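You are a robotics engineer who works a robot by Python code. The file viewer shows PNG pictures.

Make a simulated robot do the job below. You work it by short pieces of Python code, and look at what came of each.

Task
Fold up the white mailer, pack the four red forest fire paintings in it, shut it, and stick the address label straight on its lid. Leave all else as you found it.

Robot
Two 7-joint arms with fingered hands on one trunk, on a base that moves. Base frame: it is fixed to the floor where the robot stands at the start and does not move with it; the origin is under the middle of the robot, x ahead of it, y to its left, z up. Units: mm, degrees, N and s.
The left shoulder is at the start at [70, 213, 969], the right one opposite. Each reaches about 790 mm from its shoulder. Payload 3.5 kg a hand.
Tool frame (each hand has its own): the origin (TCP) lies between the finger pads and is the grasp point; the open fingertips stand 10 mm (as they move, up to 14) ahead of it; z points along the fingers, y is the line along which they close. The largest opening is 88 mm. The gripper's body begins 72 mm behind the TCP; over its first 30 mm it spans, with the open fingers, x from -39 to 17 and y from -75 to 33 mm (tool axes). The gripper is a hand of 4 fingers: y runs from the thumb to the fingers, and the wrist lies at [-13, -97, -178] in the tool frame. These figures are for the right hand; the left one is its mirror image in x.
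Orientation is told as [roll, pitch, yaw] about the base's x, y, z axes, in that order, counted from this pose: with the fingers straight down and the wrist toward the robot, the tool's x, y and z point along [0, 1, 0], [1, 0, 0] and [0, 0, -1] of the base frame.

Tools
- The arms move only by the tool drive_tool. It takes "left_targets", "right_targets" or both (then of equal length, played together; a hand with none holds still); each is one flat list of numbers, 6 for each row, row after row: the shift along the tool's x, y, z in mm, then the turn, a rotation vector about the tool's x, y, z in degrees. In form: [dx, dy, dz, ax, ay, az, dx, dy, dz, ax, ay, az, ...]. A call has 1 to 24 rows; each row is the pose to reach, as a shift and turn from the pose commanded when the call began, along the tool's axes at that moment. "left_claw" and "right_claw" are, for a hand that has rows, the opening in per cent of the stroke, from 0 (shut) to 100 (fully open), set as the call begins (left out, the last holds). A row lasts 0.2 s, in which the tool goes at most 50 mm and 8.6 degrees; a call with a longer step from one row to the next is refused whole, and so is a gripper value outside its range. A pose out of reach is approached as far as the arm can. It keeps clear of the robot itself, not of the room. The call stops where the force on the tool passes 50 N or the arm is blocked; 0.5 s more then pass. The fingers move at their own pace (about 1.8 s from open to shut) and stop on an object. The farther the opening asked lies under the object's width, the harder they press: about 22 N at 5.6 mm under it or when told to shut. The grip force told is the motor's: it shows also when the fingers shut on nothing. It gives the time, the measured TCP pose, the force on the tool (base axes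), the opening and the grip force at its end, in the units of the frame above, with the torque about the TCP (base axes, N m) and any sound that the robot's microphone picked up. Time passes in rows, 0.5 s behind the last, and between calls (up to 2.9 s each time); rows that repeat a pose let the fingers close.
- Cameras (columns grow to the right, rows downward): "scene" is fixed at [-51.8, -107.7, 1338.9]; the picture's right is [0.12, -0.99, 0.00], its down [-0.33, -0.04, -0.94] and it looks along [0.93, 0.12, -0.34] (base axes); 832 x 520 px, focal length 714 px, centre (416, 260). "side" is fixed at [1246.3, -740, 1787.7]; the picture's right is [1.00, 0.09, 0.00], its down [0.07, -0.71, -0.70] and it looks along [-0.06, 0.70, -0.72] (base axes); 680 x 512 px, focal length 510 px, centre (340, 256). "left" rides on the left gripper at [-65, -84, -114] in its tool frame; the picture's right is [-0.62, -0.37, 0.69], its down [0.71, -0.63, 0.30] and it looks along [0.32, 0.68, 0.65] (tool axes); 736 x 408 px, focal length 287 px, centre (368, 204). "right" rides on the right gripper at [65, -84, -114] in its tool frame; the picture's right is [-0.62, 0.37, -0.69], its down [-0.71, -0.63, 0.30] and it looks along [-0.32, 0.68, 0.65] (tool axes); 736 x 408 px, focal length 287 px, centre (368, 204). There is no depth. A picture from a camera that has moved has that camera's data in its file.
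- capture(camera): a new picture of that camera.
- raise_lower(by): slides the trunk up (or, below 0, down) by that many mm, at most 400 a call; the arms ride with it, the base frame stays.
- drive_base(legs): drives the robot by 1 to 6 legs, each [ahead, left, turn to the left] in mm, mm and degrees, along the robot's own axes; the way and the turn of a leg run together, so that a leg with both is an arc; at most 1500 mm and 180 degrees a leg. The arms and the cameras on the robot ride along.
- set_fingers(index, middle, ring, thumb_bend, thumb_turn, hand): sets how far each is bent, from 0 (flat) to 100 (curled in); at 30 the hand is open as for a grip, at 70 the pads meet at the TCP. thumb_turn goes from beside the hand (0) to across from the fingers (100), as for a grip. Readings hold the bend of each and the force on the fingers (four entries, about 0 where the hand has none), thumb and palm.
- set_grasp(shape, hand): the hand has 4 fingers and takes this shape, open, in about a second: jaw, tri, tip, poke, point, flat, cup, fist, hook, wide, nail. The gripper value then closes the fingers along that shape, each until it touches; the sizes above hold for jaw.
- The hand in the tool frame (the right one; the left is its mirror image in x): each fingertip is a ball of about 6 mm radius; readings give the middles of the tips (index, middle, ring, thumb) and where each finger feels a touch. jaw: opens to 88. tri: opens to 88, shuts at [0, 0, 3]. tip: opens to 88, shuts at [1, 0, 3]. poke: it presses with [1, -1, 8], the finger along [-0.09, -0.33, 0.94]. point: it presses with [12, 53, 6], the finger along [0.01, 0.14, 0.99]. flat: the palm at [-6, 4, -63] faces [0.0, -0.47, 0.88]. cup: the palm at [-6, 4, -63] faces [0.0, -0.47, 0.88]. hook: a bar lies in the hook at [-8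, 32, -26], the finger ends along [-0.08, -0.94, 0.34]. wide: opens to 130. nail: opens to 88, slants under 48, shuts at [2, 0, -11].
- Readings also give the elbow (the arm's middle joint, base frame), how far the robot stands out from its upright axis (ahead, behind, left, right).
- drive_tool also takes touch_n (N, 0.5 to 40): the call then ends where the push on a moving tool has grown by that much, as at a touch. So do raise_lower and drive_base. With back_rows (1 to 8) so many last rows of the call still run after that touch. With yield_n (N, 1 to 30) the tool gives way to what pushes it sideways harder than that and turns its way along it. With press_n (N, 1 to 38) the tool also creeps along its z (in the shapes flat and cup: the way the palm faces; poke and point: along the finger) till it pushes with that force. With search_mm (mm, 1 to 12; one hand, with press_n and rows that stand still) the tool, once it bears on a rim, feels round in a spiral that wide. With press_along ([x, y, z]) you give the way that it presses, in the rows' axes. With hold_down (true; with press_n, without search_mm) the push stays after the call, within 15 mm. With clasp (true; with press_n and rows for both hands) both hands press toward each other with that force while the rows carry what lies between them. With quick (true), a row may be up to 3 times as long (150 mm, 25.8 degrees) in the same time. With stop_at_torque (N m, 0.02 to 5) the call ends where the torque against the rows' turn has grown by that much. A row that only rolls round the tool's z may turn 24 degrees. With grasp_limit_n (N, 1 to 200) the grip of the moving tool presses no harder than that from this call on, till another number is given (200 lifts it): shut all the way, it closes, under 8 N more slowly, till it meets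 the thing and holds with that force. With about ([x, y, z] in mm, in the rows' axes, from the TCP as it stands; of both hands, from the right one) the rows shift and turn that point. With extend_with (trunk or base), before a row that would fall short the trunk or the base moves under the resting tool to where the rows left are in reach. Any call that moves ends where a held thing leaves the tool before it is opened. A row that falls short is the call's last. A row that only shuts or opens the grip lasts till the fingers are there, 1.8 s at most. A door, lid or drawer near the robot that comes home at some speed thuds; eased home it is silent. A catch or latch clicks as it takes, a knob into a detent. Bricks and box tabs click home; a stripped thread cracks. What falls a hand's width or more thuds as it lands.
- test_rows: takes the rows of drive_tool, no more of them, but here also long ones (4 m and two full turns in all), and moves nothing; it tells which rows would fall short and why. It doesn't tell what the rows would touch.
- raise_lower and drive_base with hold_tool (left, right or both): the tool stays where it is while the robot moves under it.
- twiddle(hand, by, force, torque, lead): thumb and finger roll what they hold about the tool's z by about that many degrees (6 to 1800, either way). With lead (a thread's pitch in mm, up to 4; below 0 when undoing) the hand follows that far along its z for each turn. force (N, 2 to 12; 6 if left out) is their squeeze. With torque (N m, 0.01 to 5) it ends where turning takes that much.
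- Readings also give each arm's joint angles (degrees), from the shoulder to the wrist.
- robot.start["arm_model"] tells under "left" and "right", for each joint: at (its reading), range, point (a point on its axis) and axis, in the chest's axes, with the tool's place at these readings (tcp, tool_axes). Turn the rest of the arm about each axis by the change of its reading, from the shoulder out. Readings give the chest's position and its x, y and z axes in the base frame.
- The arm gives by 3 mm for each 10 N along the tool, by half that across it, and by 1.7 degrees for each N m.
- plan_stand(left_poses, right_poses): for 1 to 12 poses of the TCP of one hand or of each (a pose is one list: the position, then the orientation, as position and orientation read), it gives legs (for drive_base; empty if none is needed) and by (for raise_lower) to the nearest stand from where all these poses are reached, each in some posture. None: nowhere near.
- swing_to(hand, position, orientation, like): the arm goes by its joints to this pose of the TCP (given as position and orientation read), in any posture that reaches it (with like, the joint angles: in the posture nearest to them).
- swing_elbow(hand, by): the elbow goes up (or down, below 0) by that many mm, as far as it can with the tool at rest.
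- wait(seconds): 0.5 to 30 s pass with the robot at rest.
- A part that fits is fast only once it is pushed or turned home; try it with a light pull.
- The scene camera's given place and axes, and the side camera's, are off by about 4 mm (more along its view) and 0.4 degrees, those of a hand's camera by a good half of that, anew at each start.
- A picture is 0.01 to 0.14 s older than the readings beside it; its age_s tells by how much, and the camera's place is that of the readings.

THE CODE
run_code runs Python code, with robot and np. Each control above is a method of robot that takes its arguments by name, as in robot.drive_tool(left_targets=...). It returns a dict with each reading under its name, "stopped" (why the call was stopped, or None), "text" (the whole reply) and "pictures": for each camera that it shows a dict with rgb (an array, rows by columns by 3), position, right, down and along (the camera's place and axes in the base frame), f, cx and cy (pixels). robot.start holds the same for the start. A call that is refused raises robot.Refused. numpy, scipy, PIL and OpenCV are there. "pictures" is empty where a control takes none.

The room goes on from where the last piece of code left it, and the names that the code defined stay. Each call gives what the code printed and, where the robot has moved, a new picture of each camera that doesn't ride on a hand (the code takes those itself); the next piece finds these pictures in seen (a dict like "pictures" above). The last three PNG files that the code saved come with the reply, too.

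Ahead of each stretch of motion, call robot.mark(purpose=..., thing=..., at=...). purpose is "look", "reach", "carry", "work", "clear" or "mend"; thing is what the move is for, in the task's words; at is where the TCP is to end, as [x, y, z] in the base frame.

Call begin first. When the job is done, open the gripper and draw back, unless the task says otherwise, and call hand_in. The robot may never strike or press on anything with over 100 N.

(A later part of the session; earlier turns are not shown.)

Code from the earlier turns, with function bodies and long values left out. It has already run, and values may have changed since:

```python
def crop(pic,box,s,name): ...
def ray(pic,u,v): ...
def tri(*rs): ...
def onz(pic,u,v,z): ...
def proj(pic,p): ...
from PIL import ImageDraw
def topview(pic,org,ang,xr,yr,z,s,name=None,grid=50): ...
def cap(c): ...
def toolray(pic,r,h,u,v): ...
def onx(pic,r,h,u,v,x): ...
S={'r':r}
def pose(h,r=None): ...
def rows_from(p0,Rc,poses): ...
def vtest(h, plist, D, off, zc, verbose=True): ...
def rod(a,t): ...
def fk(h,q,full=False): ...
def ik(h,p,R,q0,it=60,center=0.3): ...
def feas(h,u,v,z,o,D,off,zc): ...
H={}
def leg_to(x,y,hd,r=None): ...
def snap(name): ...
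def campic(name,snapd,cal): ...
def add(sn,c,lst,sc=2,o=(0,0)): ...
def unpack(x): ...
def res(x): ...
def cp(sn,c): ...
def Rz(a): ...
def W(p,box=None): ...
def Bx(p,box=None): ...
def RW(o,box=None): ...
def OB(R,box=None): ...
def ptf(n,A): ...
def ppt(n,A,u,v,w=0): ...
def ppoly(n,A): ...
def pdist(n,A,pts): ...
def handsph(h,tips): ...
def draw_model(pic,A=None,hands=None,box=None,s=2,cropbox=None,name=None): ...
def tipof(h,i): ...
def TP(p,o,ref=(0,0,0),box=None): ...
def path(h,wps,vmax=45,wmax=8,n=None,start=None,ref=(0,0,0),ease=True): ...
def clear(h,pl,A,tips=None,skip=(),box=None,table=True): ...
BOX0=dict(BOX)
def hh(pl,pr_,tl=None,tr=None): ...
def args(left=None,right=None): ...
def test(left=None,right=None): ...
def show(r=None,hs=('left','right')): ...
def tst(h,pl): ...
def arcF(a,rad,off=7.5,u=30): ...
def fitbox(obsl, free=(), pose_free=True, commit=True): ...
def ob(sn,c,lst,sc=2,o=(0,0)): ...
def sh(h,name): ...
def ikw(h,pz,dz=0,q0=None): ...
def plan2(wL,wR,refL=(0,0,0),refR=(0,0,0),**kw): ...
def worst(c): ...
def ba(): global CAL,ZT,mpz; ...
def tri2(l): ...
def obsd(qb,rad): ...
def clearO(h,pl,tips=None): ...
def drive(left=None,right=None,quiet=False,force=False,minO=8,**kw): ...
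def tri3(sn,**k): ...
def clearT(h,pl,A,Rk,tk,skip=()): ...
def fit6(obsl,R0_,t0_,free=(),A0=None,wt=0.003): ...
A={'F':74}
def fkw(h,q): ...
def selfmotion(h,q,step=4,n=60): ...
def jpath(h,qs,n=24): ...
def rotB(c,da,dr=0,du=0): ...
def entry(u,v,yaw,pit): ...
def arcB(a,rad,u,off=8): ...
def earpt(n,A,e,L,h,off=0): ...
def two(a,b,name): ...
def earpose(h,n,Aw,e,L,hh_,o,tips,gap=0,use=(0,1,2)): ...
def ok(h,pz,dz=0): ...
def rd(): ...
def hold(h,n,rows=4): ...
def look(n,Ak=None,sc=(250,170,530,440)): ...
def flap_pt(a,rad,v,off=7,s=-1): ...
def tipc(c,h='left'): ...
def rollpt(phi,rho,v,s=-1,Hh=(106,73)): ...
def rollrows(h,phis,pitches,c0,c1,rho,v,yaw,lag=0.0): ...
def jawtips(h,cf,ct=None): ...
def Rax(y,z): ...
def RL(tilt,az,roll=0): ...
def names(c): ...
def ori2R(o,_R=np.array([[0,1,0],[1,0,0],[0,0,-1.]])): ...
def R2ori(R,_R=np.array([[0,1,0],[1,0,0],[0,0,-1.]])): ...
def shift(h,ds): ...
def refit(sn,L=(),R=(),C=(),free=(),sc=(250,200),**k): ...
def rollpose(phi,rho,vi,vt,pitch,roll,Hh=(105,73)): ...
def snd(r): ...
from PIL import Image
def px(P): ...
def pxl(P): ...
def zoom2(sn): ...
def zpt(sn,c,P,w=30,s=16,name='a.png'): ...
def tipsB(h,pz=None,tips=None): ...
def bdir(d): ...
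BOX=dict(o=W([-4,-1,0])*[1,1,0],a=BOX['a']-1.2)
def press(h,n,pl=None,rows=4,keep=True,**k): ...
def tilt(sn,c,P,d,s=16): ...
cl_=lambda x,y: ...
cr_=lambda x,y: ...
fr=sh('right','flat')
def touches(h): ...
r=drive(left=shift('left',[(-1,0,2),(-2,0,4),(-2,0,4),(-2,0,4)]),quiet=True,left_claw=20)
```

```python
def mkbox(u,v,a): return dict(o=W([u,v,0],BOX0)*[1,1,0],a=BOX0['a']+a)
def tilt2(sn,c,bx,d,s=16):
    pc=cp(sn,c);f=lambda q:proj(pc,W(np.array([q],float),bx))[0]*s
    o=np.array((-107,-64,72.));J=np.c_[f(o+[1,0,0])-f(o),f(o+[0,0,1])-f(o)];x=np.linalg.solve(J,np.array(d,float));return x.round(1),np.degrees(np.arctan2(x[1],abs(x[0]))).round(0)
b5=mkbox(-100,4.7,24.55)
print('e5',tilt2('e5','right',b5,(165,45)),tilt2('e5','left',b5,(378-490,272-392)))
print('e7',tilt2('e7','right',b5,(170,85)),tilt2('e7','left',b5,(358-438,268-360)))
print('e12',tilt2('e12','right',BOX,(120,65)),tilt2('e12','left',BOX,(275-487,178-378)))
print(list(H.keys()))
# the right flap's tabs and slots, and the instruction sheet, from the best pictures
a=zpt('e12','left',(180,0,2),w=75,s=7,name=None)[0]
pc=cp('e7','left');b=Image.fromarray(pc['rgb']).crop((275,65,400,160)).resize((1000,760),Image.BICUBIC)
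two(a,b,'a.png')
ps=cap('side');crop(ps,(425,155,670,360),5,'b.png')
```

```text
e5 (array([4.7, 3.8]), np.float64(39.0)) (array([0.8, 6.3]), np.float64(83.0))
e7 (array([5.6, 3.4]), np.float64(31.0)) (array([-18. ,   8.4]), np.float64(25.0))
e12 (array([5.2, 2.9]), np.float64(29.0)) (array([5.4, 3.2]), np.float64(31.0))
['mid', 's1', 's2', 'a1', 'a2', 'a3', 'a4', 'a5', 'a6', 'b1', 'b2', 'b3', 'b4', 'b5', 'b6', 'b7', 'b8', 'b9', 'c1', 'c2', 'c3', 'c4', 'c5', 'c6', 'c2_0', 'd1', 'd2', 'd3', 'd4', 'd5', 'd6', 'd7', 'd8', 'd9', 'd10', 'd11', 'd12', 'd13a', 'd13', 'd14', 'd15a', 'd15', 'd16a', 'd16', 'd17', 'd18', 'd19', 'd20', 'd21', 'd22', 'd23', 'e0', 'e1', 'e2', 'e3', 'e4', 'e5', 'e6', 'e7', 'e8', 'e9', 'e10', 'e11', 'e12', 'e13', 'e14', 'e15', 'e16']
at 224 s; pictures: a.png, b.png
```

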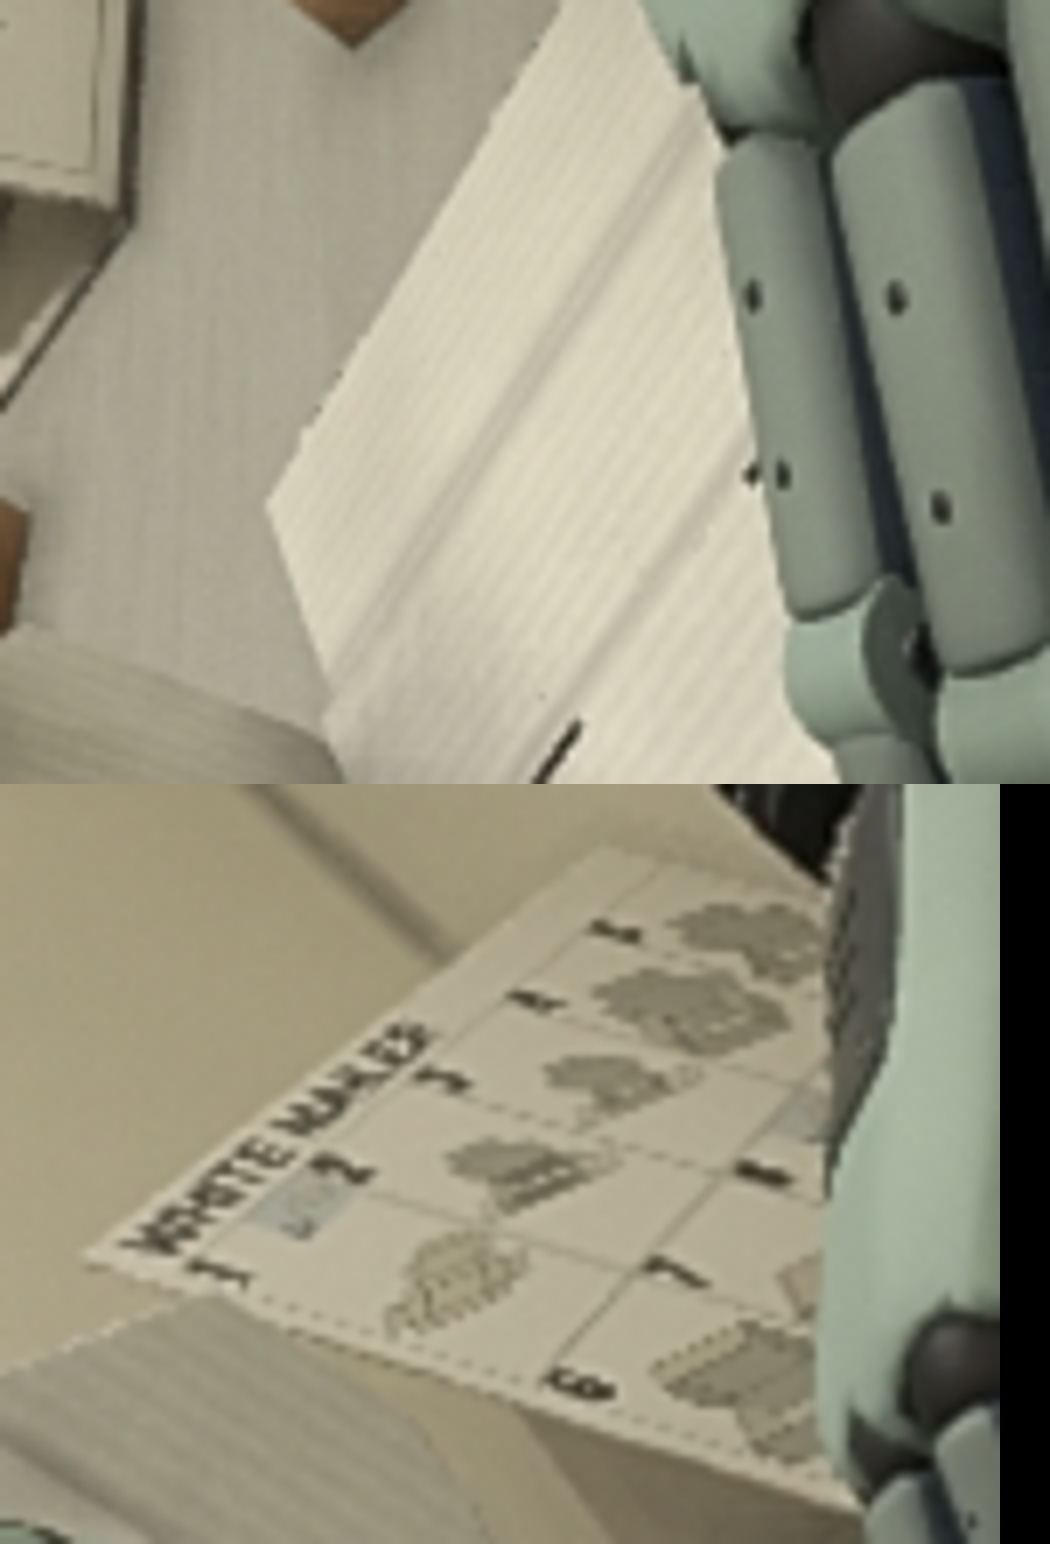

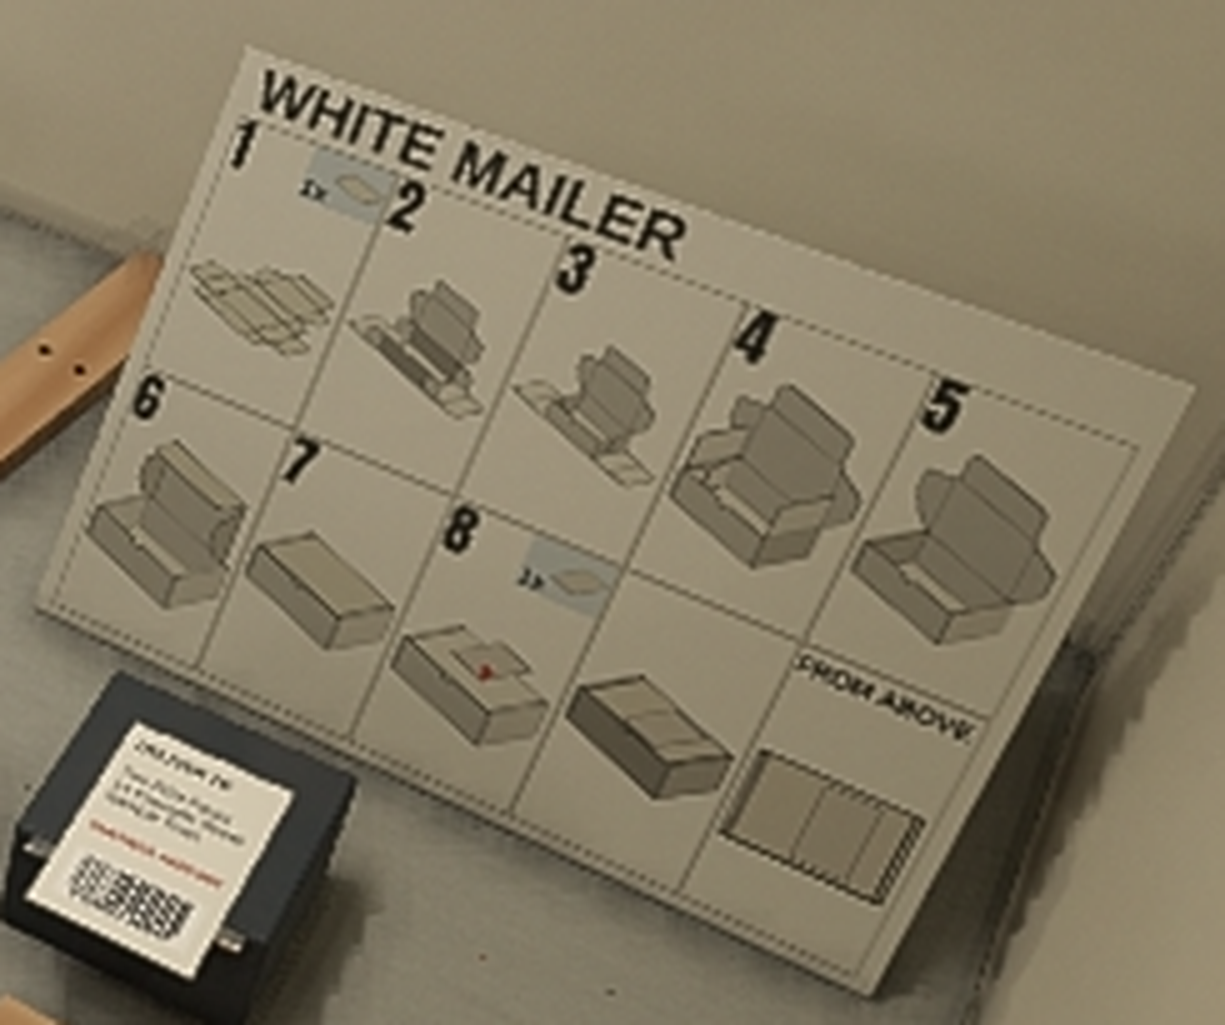

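```python
def sheet(names,c,name,cols=3,sc=0.75):
    ims=[Image.fromarray(H[n][c]['rgb']) for n in names];w,h=int(ims[0].width*sc),int(ims[0].height*sc)
    o=Image.new('RGB',(w*cols,h*((len(ims)+cols-1)//cols)))
    for i,(n,im) in enumerate(zip(names,ims)):
        im=im.resize((w,h),Image.LANCZOS);ImageDraw.Draw(im).text((5,5),n,fill=(255,0,0));o.paste(im,(i%cols*w,i//cols*h))
    o.save(name)
nms=['d5','d6','d7','d8','d9','d10','d11','d12','d13','d14','d15','d16','d17','d18','d19']
sheet(nms,'left','a.png');sheet(nms,'right','b.png')
```

```text
at 224 s; pictures: a.png, b.png
```

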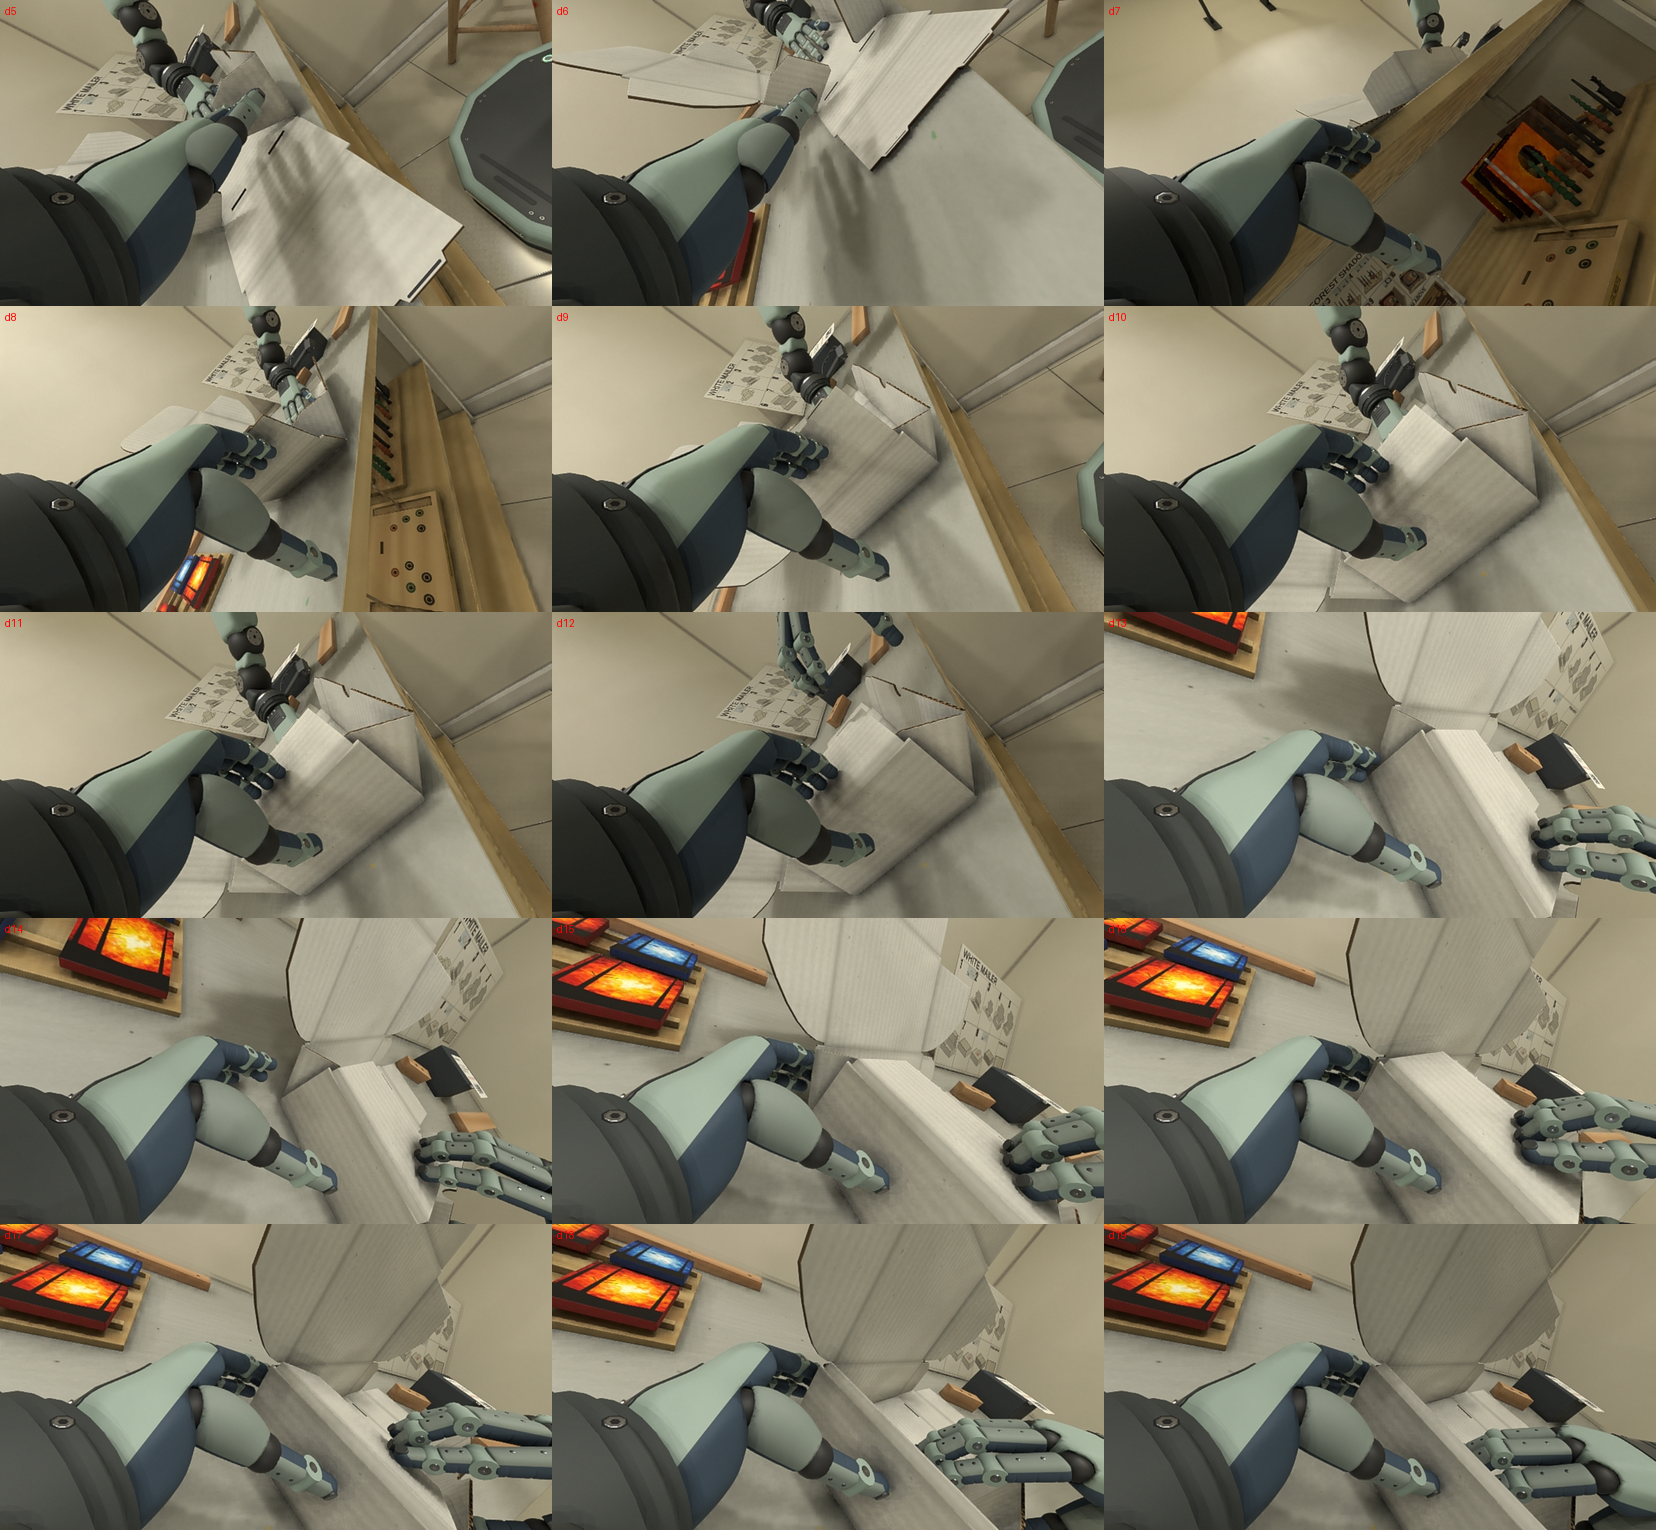

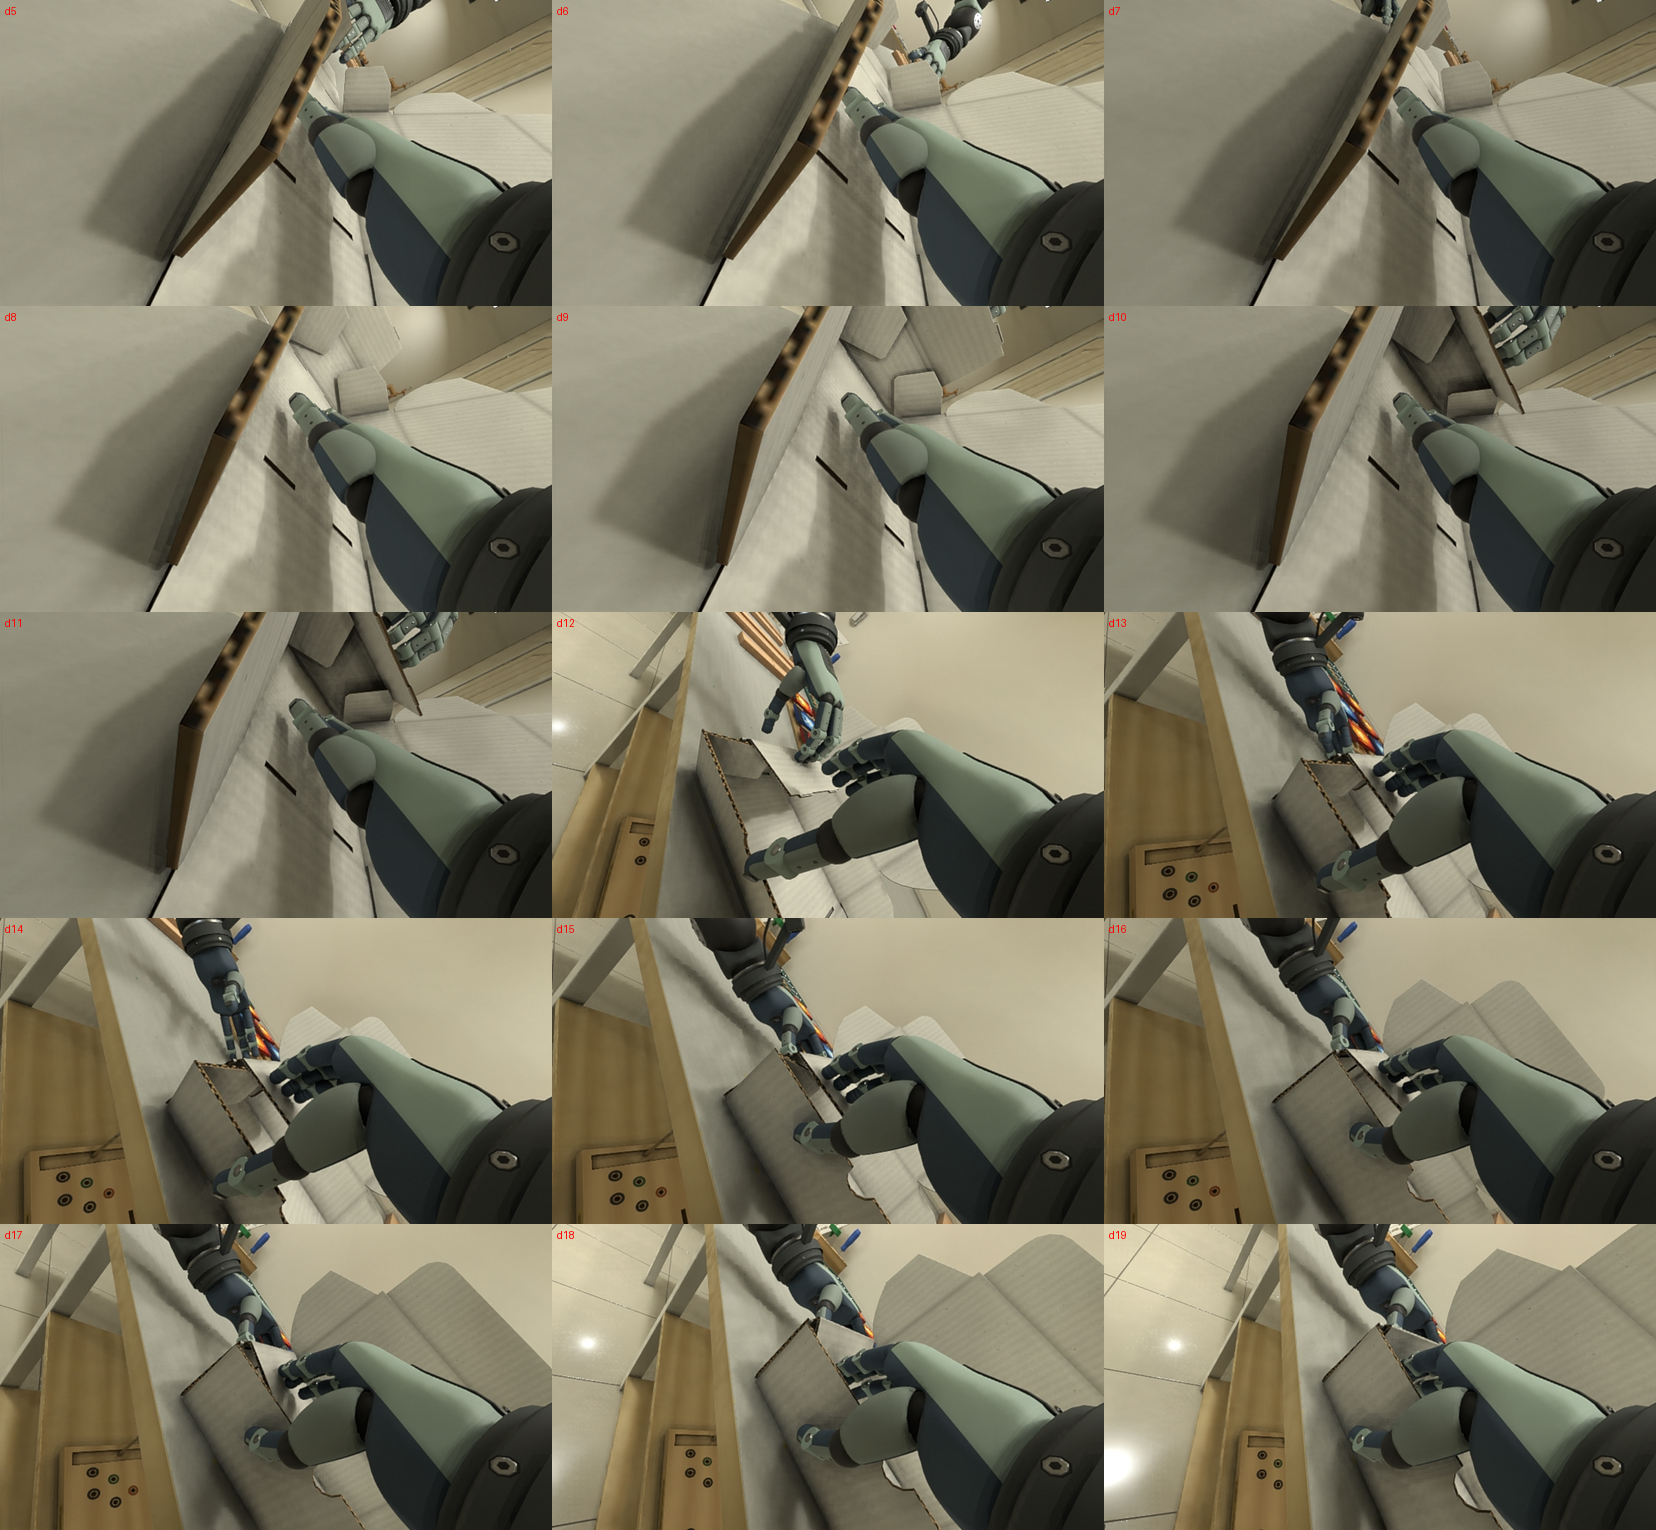

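```python
def multi(items,name,w=28,s=9,cols=3):
    ims=[]
    for n,c,x,y in items:
        im=Image.fromarray(H[n][c]['rgb']).crop((int(x-w),int(y-w*.8),int(x+w),int(y+w*.8)));im=im.resize((2*w*s,int(1.6*w*s)),Image.BICUBIC);ImageDraw.Draw(im).text((5,5),n+c+str((int(x),int(y))),fill=(255,0,0));ims.append(im)
    W_,H_=ims[0].size;o=Image.new('RGB',(W_*cols,H_*((len(ims)+cols-1)//cols)))
    for i,im in enumerate(ims):o.paste(im,(i%cols*W_,i//cols*H_))
    o.save(name)
f_=lambda x,y:((x%552)/.75,(y%306)/.75)
multi([('d9','left',*f_(902,435)),('d10','left',*f_(1462,438)),('d12','left',*f_(905,740)),('d13','left',*f_(1425,732)),('d14','left',*f_(332,1066)),('d15','left',*f_(853,1062)),('d13','right',*f_(1352,760)),('d14','right',*f_(240,1062)),('d16','right',*f_(1342,1054)),('d17','right',*f_(248,1345)),('d18','right',*f_(812,1322)),('d19','right',*f_(1385,1328))],'a.png')
```

```text
at 224 s; pictures: a.png
```

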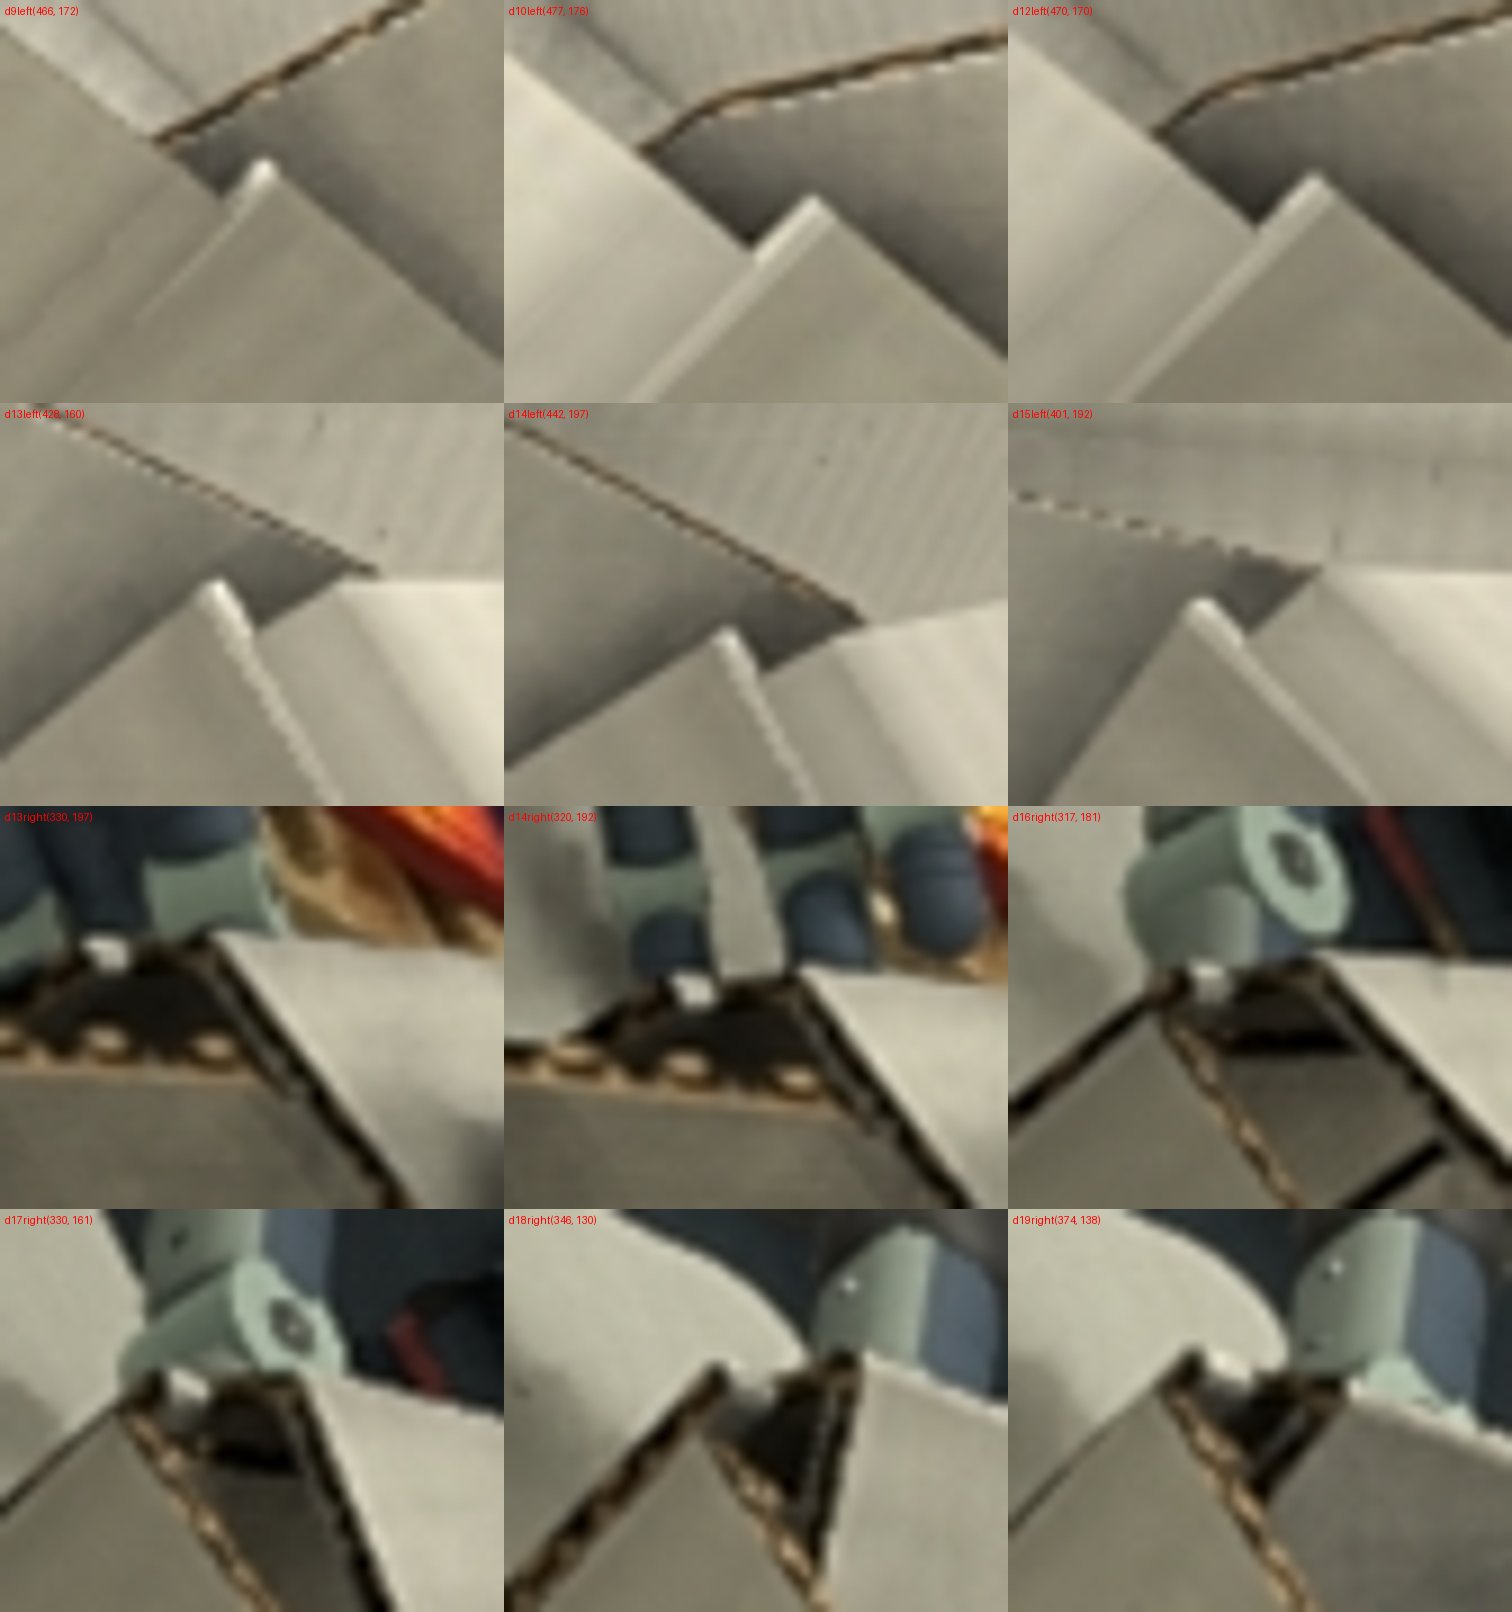

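```python
bd=mkbox(-49.5,5.8,14)
def onv(pc,x,y,v,bx):
    d=pc['right']*(x-pc['cx'])/pc['f']+pc['down']*(y-pc['cy'])/pc['f']+pc['along'];o=Bx(pc['position'],bx);d=Rz(bx['a']).T@d
    return o+d*(v-o[1])/d[1]
def angs(n,c,cx,cy,col,row,pts,sg):
    pc=cp(n,c);pc={k:(np.array(v) if k!='rgb' else v) for k,v in pc.items()}
    P=[onv(pc,int(cx-28)+(x-504*col)/9,int(cy-22.4)+(y-403*row)/9,sg*v,bd) for (x,y),v in zip(pts,(68,68,64,64,63.4))]
    an=lambda a,b:np.degrees(np.arctan2(b[2]-a[2],-(b[0]-a[0])))
    o,t,i=an(P[0],P[1]),an(P[2],P[3]),an(P[3],P[4]);print(n,c,'outer',round(o),'tl',round((t-o)%360),'il',round((i-t)%360),'len',np.linalg.norm(P[3]-P[2]).round(1))
angs('d13','left',428,160,0,1,[(0,762),(208,585),(255,630),(345,578),(500,582)],1)
angs('d14','left',442,197,1,1,[(504,770),(720,632),(762,680),(833,640),(1005,600)],1)
angs('d15','left',401,192,2,1,[(1045,800),(1192,602),(1242,645),(1320,572),(1510,572)],1)
angs('d16','right',317,181,2,2,[(1010,1095),(1165,965),(1228,962),(1325,955),(1510,1145)],-1)
angs('d17','right',330,161,0,3,[(0,1505),(150,1375),(212,1378),(302,1372),(400,1608)],-1)
angs('d18','right',346,130,1,3,[(504,1575),(712,1365),(775,1378),(862,1352),(828,1600)],-1)
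angs('d19','right',374,138,2,3,[(1010,1520),(1188,1350),(1255,1368),(1348,1385),(1268,1505)],-1)
```

```text
d13 left outer 96 tl 33 il 54 len 6.0
d14 left outer 101 tl 23 il 65 len 6.1
d15 left outer 99 tl 22 il 59 len 5.6
d16 right outer 89 tl 34 il 48 len 6.5
d17 right outer 91 tl 35 il 68 len 6.1
d18 right outer 90 tl 28 il 108 len 6.2
d19 right outer 92 tl 49 il 117 len 6.4
at 224 s; pictures: none, as the robot has not moved
```

```python
from scipy.ndimage import map_coordinates
def strip_img(sn,c='left',v0=-70,v1=0,bx=None):
    pc=cp(sn,c);vs=np.arange(v0,v1,.125);zs=np.arange(84,62,-.125)
    V,Z=np.meshgrid(vs,zs);P=np.c_[np.full(V.size,-107.),V.ravel(),Z.ravel()];q=proj(pc,W(P,bx))
    return np.stack([map_coordinates(pc['rgb'][...,k].astype(float),[q[:,1]-.5,q[:,0]-.5],order=3).reshape(V.shape) for k in range(3)],-1).clip(0,255).astype(np.uint8)
ims=[strip_img(n) for n in('e12','e14','e16')]
o=Image.fromarray(np.vstack(ims)).resize((ims[0].shape[1]*2,ims[0].shape[0]*6));o.save('a.png')
for n,im in zip(('e12','e14','e16'),ims):
    pr_=im[:,int((-14+70)*8):int((-8+70)*8)].mean((1,2));g=np.gradient(pr_);zs=np.arange(84,62,-.125)
    print(n,Bx(cp(n,'left')['position']),[(zs[i],round(g[i],1)) for i in range(2,len(g)-2) if abs(g[i])>0.9 and abs(g[i])==np.abs(g[max(0,i-6):i+7]).max()])
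```

```text
e12 [-175.6  -64.6  151.1] [(np.float64(81.875), np.float64(5.6)), (np.float64(79.625), np.float64(1.1)), (np.float64(70.5), np.float64(-1.8))]
e14 [-174.6  -65.   151.2] [(np.float64(82.0), np.float64(4.8)), (np.float64(70.875), np.float64(-1.4))]
e16 [-175.6  -66.2  150.3] [(np.float64(83.375), np.float64(2.9)), (np.float64(80.375), np.float64(1.2)), (np.float64(70.375), np.float64(-1.2))]
at 224 s; pictures: a.png
```

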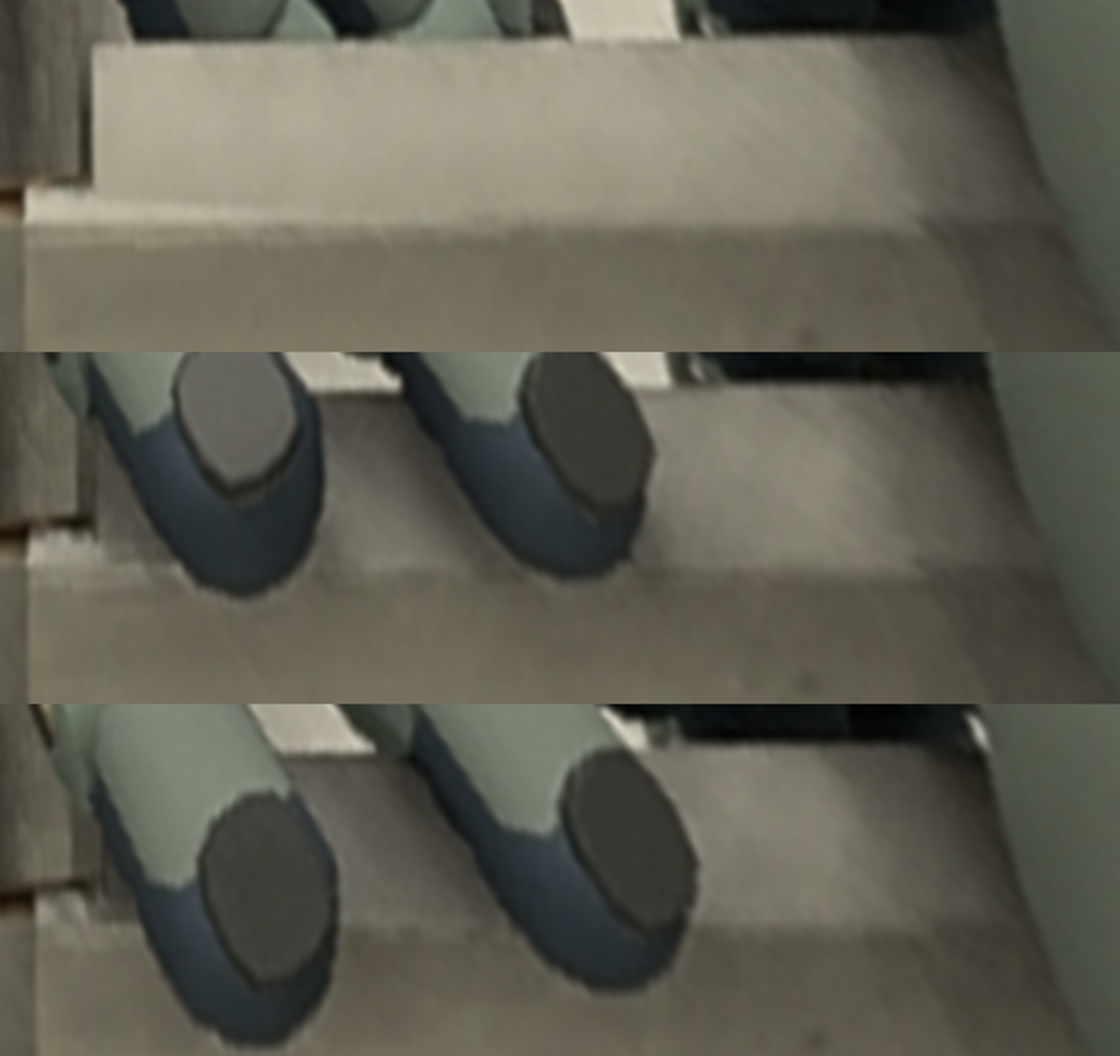

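```python
r=drive(left=shift('left',[(1,0,0)]*4),quiet=True,left_claw=0);show();snd(r)
print(touches('right'),touches('left'),tipsB('right'))
snap('e17');two(zpt('e17','left',(-105,-20,71),w=60,s=8,name=None)[0],zpt('e17','left',(-105,-64,71),name=None)[0],'c.png')
```

```text
t 225.8 stopped None {}
left tcp [-110.     2.4   21.2] ori [ -0.4   7.8 -87.5] F [-0.3 -0.4 -0.1] w 11.9 ff [9.5, 4.8, 3.1, 0.0, 17.4, 0.0] 
   idx [-95.5  -3.1  17.1] th [-110.8    1.1   20.3] q [  86   31   46   95   16    0 -102]
right tcp [-44.8 -74.9  26.5] ori [ -8.3 -22.4  63.3] F [-6.5 -0.4 34.2] w 80.5 ff [16.7, 15.7, 0.1, 0.0, 0.0, 0.0] 
   idx [-110.8  -56.9   74. ] th [-91.4 -95.8  76.1] q [  76   21   31  100  -35   14 -117]
{'left_mean force': [-0.07, 0.18, 0.04], 'left_touch': [[-6.2, 12.1, 2.8], [9.4, 12.0, 3.2], [22.5, 12.7, 1.4], [-1.0, 1.9, 0.9]], 'right_mean force': [-3.91, -1.36, 35.13], 'right_still pressing with': 32, 'right_touch': [[10.1, 75.7, -19.4], [-9.3, 85.4, -13.4], None, None], "left joints allow a turn about the tool's z of": [130.0, -80.0], 'stops so far': 1}
SOUND: []
[[-107.1, -57.9, 71.7], [-107.1, -35.4, 72.5], None, None] [[-98.2, -3.3, 16.8], [-99.0, 12.3, 16.3], [-98.7, 25.4, 17.9], [-108.2, 1.5, 20.0]] [[-110.8  -56.9   74. ]
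 [-109.   -34.9   74.4]
 [ -93.3  -22.3   80.1]
 [ -91.4  -95.8   76.1]]
at 226 s; pictures: scene, side, c.png
```

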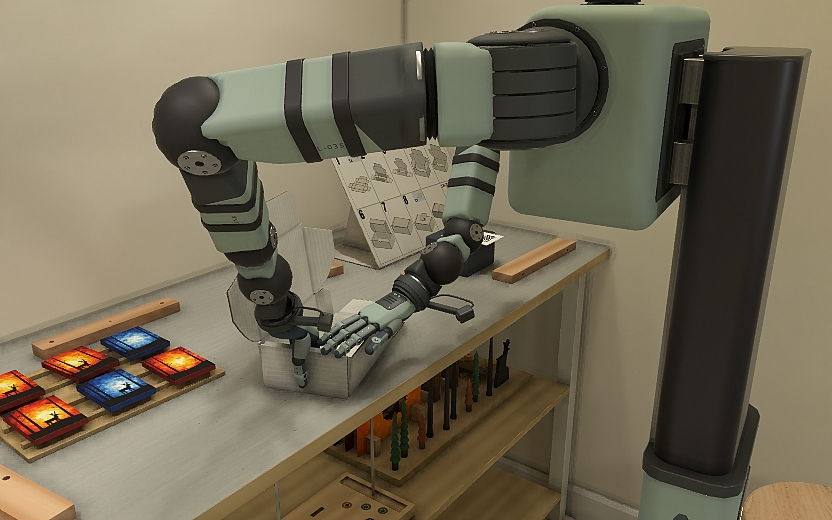

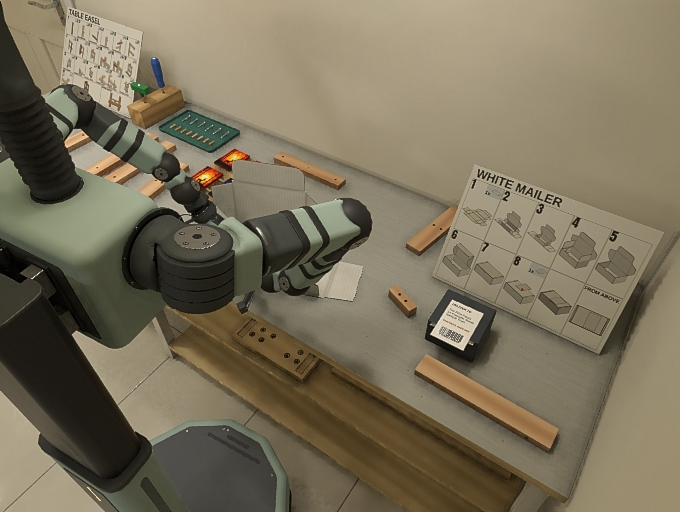

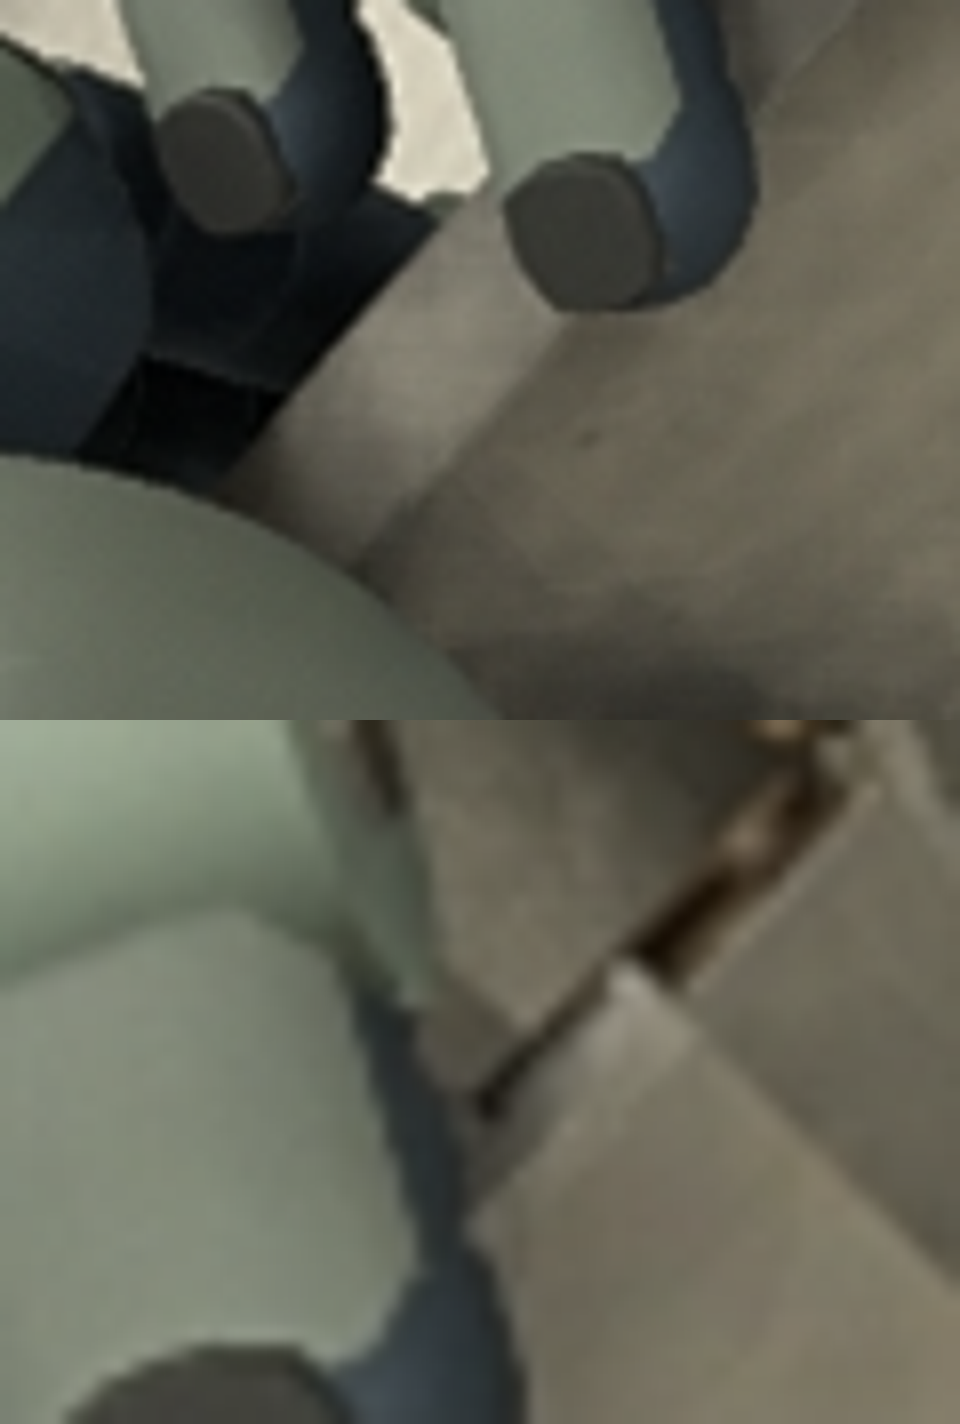

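```python
for n in ['d16','d17','d18','d19','d20','d21','d22','d23']:
    rr=H[n]['r'];p,R=pose('right',rr);print(n,rr['right_finger forces'],[None if t is None else Bx(p+R@np.array(t),bd).round(0).tolist() for t in rr.get('right_touch',[])],(np.array(rr['right_contact_force'])@Rz(bd['a'])).round(1),rr['left_finger forces'])
print(H['e12']['r']['left_torque'])
A.update(F=83,tl=60,il=118)
mref=np.array([-8.9,88.7,-15.6])-27*np.array([0,.85,.52])
for o in [(0,-16,80),(-3,-16,84),(0,-20,84)]:
    pz=TP((-102,-46,84),o,mref);print(o,tipsB('right',pz,fr).round().tolist(),ok('right',pz),clear('right',[pz],A,fr,skip=('idxT','midT','ringT')),clear('right',[pz],A,fr,skip=('idxT','midT','idx','mid','ring','ringT')),hh([pose('left')],[pz],tr=fr))
```

```text
d16 [0.4, 1.7, 0.0, 0.1, 1.2, 0.1] [[-79.0, -34.0, 80.0], [-67.0, -25.0, 81.0], None, [-48.0, -72.0, 57.0]] [-0.3 -0.9  1.8] [1.1, 0.0, 0.0, 0.1, 0.0, 0.0]
d17 [0.5, 2.5, 0.1, 0.0, 1.5, 0.0] [[-77.0, -30.0, 72.0], [-70.0, -23.0, 70.0], None, [-44.0, -72.0, 46.0]] [-0.6 -0.4  2.2] [1.2, 0.0, 0.0, 0.1, 0.1, 0.0]
d18 [2.5, 0.0, 0.1, 0.1, 1.0, 0.0] [[-85.0, -26.0, 50.0], None, None, [-45.0, -73.0, 29.0]] [ 0.9 -1.   2. ] [1.0, 0.0, 0.1, 0.0, 0.3, 0.0]
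d19 [10.0, 0.0, 0.0, 0.0, 1.1, 0.0] [[-99.0, -27.0, 37.0], None, None, [-57.0, -71.0, 22.0]] [ 8.8 -1.6  4.3] [0.3, 0.0, 0.1, 0.0, 7.8, 0.1]
d20 [13.1, 0.0, 0.1, 0.0, 1.0, 0.0] [[-102.0, -24.0, 35.0], None, None, [-63.0, -70.0, 19.0]] [11.5 -1.6  5.5] [0.0, 0.1, 0.0, 0.0, 11.5, 0.0]
d21 [1.9, 0.0, 0.1, 0.1, 0.2, 0.0] [[-91.0, -28.0, 42.0], None, None, None] [ 1.3 -0.6 -1.2] [0.7, 0.0, 0.0, 0.1, 1.6, 0.1]
d22 [2.0, 0.0, 0.0, 0.1, 0.2, 0.0] [[-93.0, -28.0, 40.0], None, None, None] [1.8 0.1 0.2] [0.1, 0.0, 0.1, 0.1, 1.6, 0.1]
d23 [11.2, 0.0, 0.0, 0.0, 5.3, 0.0] [[-104.0, -28.0, 17.0], None, None, [-41.0, -78.0, 70.0]] [13.1 -5.2  5.4] [5.0, 0.0, 0.0, 0.1, 8.5, 0.0]
[0.01, -0.12, -0.03]
(0, -16, 80) [[-122.0, -61.0, 80.0], [-128.0, -41.0, 77.0], [-117.0, -24.0, 79.0], [-89.0, -93.0, 89.0]] ([86, 12, 28, 89, -24, -11, -103], 0, 35) [(2, 'ring', 'tl')] [(14, 'th', 'F')] [(8, 'th', 'ringT')]
(-3, -16, 84) [[-121.0, -62.0, 79.0], [-128.0, -43.0, 77.0], [-118.0, -25.0, 80.0], [-87.0, -92.0, 86.0]] ([86, 10, 27, 87, -26, -13, -105], 0, 33) [(3, 'ring', 'tl')] [(13, 'th', 'F')] [(8, 'th', 'ringT')]
(0, -20, 84) [[-121.0, -63.0, 81.0], [-128.0, -43.0, 79.0], [-119.0, -25.0, 80.0], [-86.0, -92.0, 87.0]] ([83, 11, 27, 82, -29, -19, -103], 0, 34) [(3, 'ring', 'tl')] [(9, 'th', 'F')] [(8, 'th', 'ringT')]
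at 226 s; pictures: none, as the robot has not moved
```

```python
robot.mark(purpose='mend',thing='white mailer: press the top strip of the left side wall level',at=TP((-102,-46,86),(-2,-15,83),mref)[0].tolist())
r=drive(right=shift('right',[(1,0,12),(2,0,24)]),quiet=True);show(hs=('right',));print(tipsB('right'))
pl_=path('right',[TP((-102,-46,87),(-2,-15,83),mref)],ref=mref)
print(clear('right',pl_,A,fr),hh([pose('left')],pl_,tr=fr))
r=drive(right=pl_,quiet=True);show();snd(r);print(tipsB('right'))
look('e18',sc=(250,200,530,470))
```

```text
t 226.7 stopped None {}
right tcp [-39.4 -75.2  37.2] ori [ -8.1 -19.1  63. ] F [-6.2  1.5 15.4] w 80.5 ff [5.9, 8.3, 0.1, 0.0, 0.1, 0.0] 
   idx [-99.8 -55.8  68.6] th [-88.5 -94.5  85. ] q [  80   21   31  104  -31   17 -115]
{'left_touch': [[-6.5, 15.1, 3.6], [7.7, 12.5, 2.7], [23.1, 11.0, 0.3], [-2.1, 4.4, -0.1]], 'right_touch': [[8.4, 63.7, -14.3], [-10.2, 76.7, -7.4], None, None], "right joints allow a turn about the tool's z of": [160.0, -120.0], 'stops so far': 1}
[[ -99.8  -55.8   68.6]
 [-100.5  -34.7   70.9]
 [ -90.2  -20.9   86.8]
 [ -88.5  -94.5   85. ]]
[(3, 'mid', 'tl'), (4, 'mid', 'il'), (5, 'ring', 'il'), (6, 'ring', 'il')] [(11, 'palm', 'ringT'), (11, 'th', 'ringT'), (8, 'th', 'ringT'), (7, 'th', 'ringT')]
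t 228.0 stopped None {}
left tcp [-107.3    3.4   22.3] ori [ -0.4   7.6 -87.4] F [ 1.9 -0.9 -0.8] w 10.6 ff [12.7, 4.1, 1.7, 0.1, 17.0, 0.0] 
   idx [-92.3  -0.9  16.7] th [-108.1    1.8   20.9] q [  87   31   46   96   16    1 -102]
right tcp [-42.5 -63.6  32.1] ori [ -1.1 -13.1  82.5] F [-1.2  0.2  2.2] w 80.5 ff [0.1, 2.2, 0.0, 0.0, 0.0, 0.0] 
   idx [-116.4  -64.7   68.3] th [-85.5 -93.4  80.4] q [  87   12   29   90  -20  -11 -105]
{'left_touch': [[-5.1, 12.8, 3.4], [8.1, 11.7, 3.3], [22.1, 9.7, -0.3], [-1.8, 3.1, 0.9]], 'right_touch': [None, [-8.4, 62.7, -26.4], None, None], "right joints allow a turn about the tool's z of": [150.0, -100.0], 'stops so far': 1}
SOUND: []
[[-116.4  -64.7   68.3]
 [-119.2  -45.3   58.2]
 [-113.6  -25.9   70.9]
 [ -85.5  -93.4   80.4]]
at 228 s; pictures: scene, side, a.png, b.png
```

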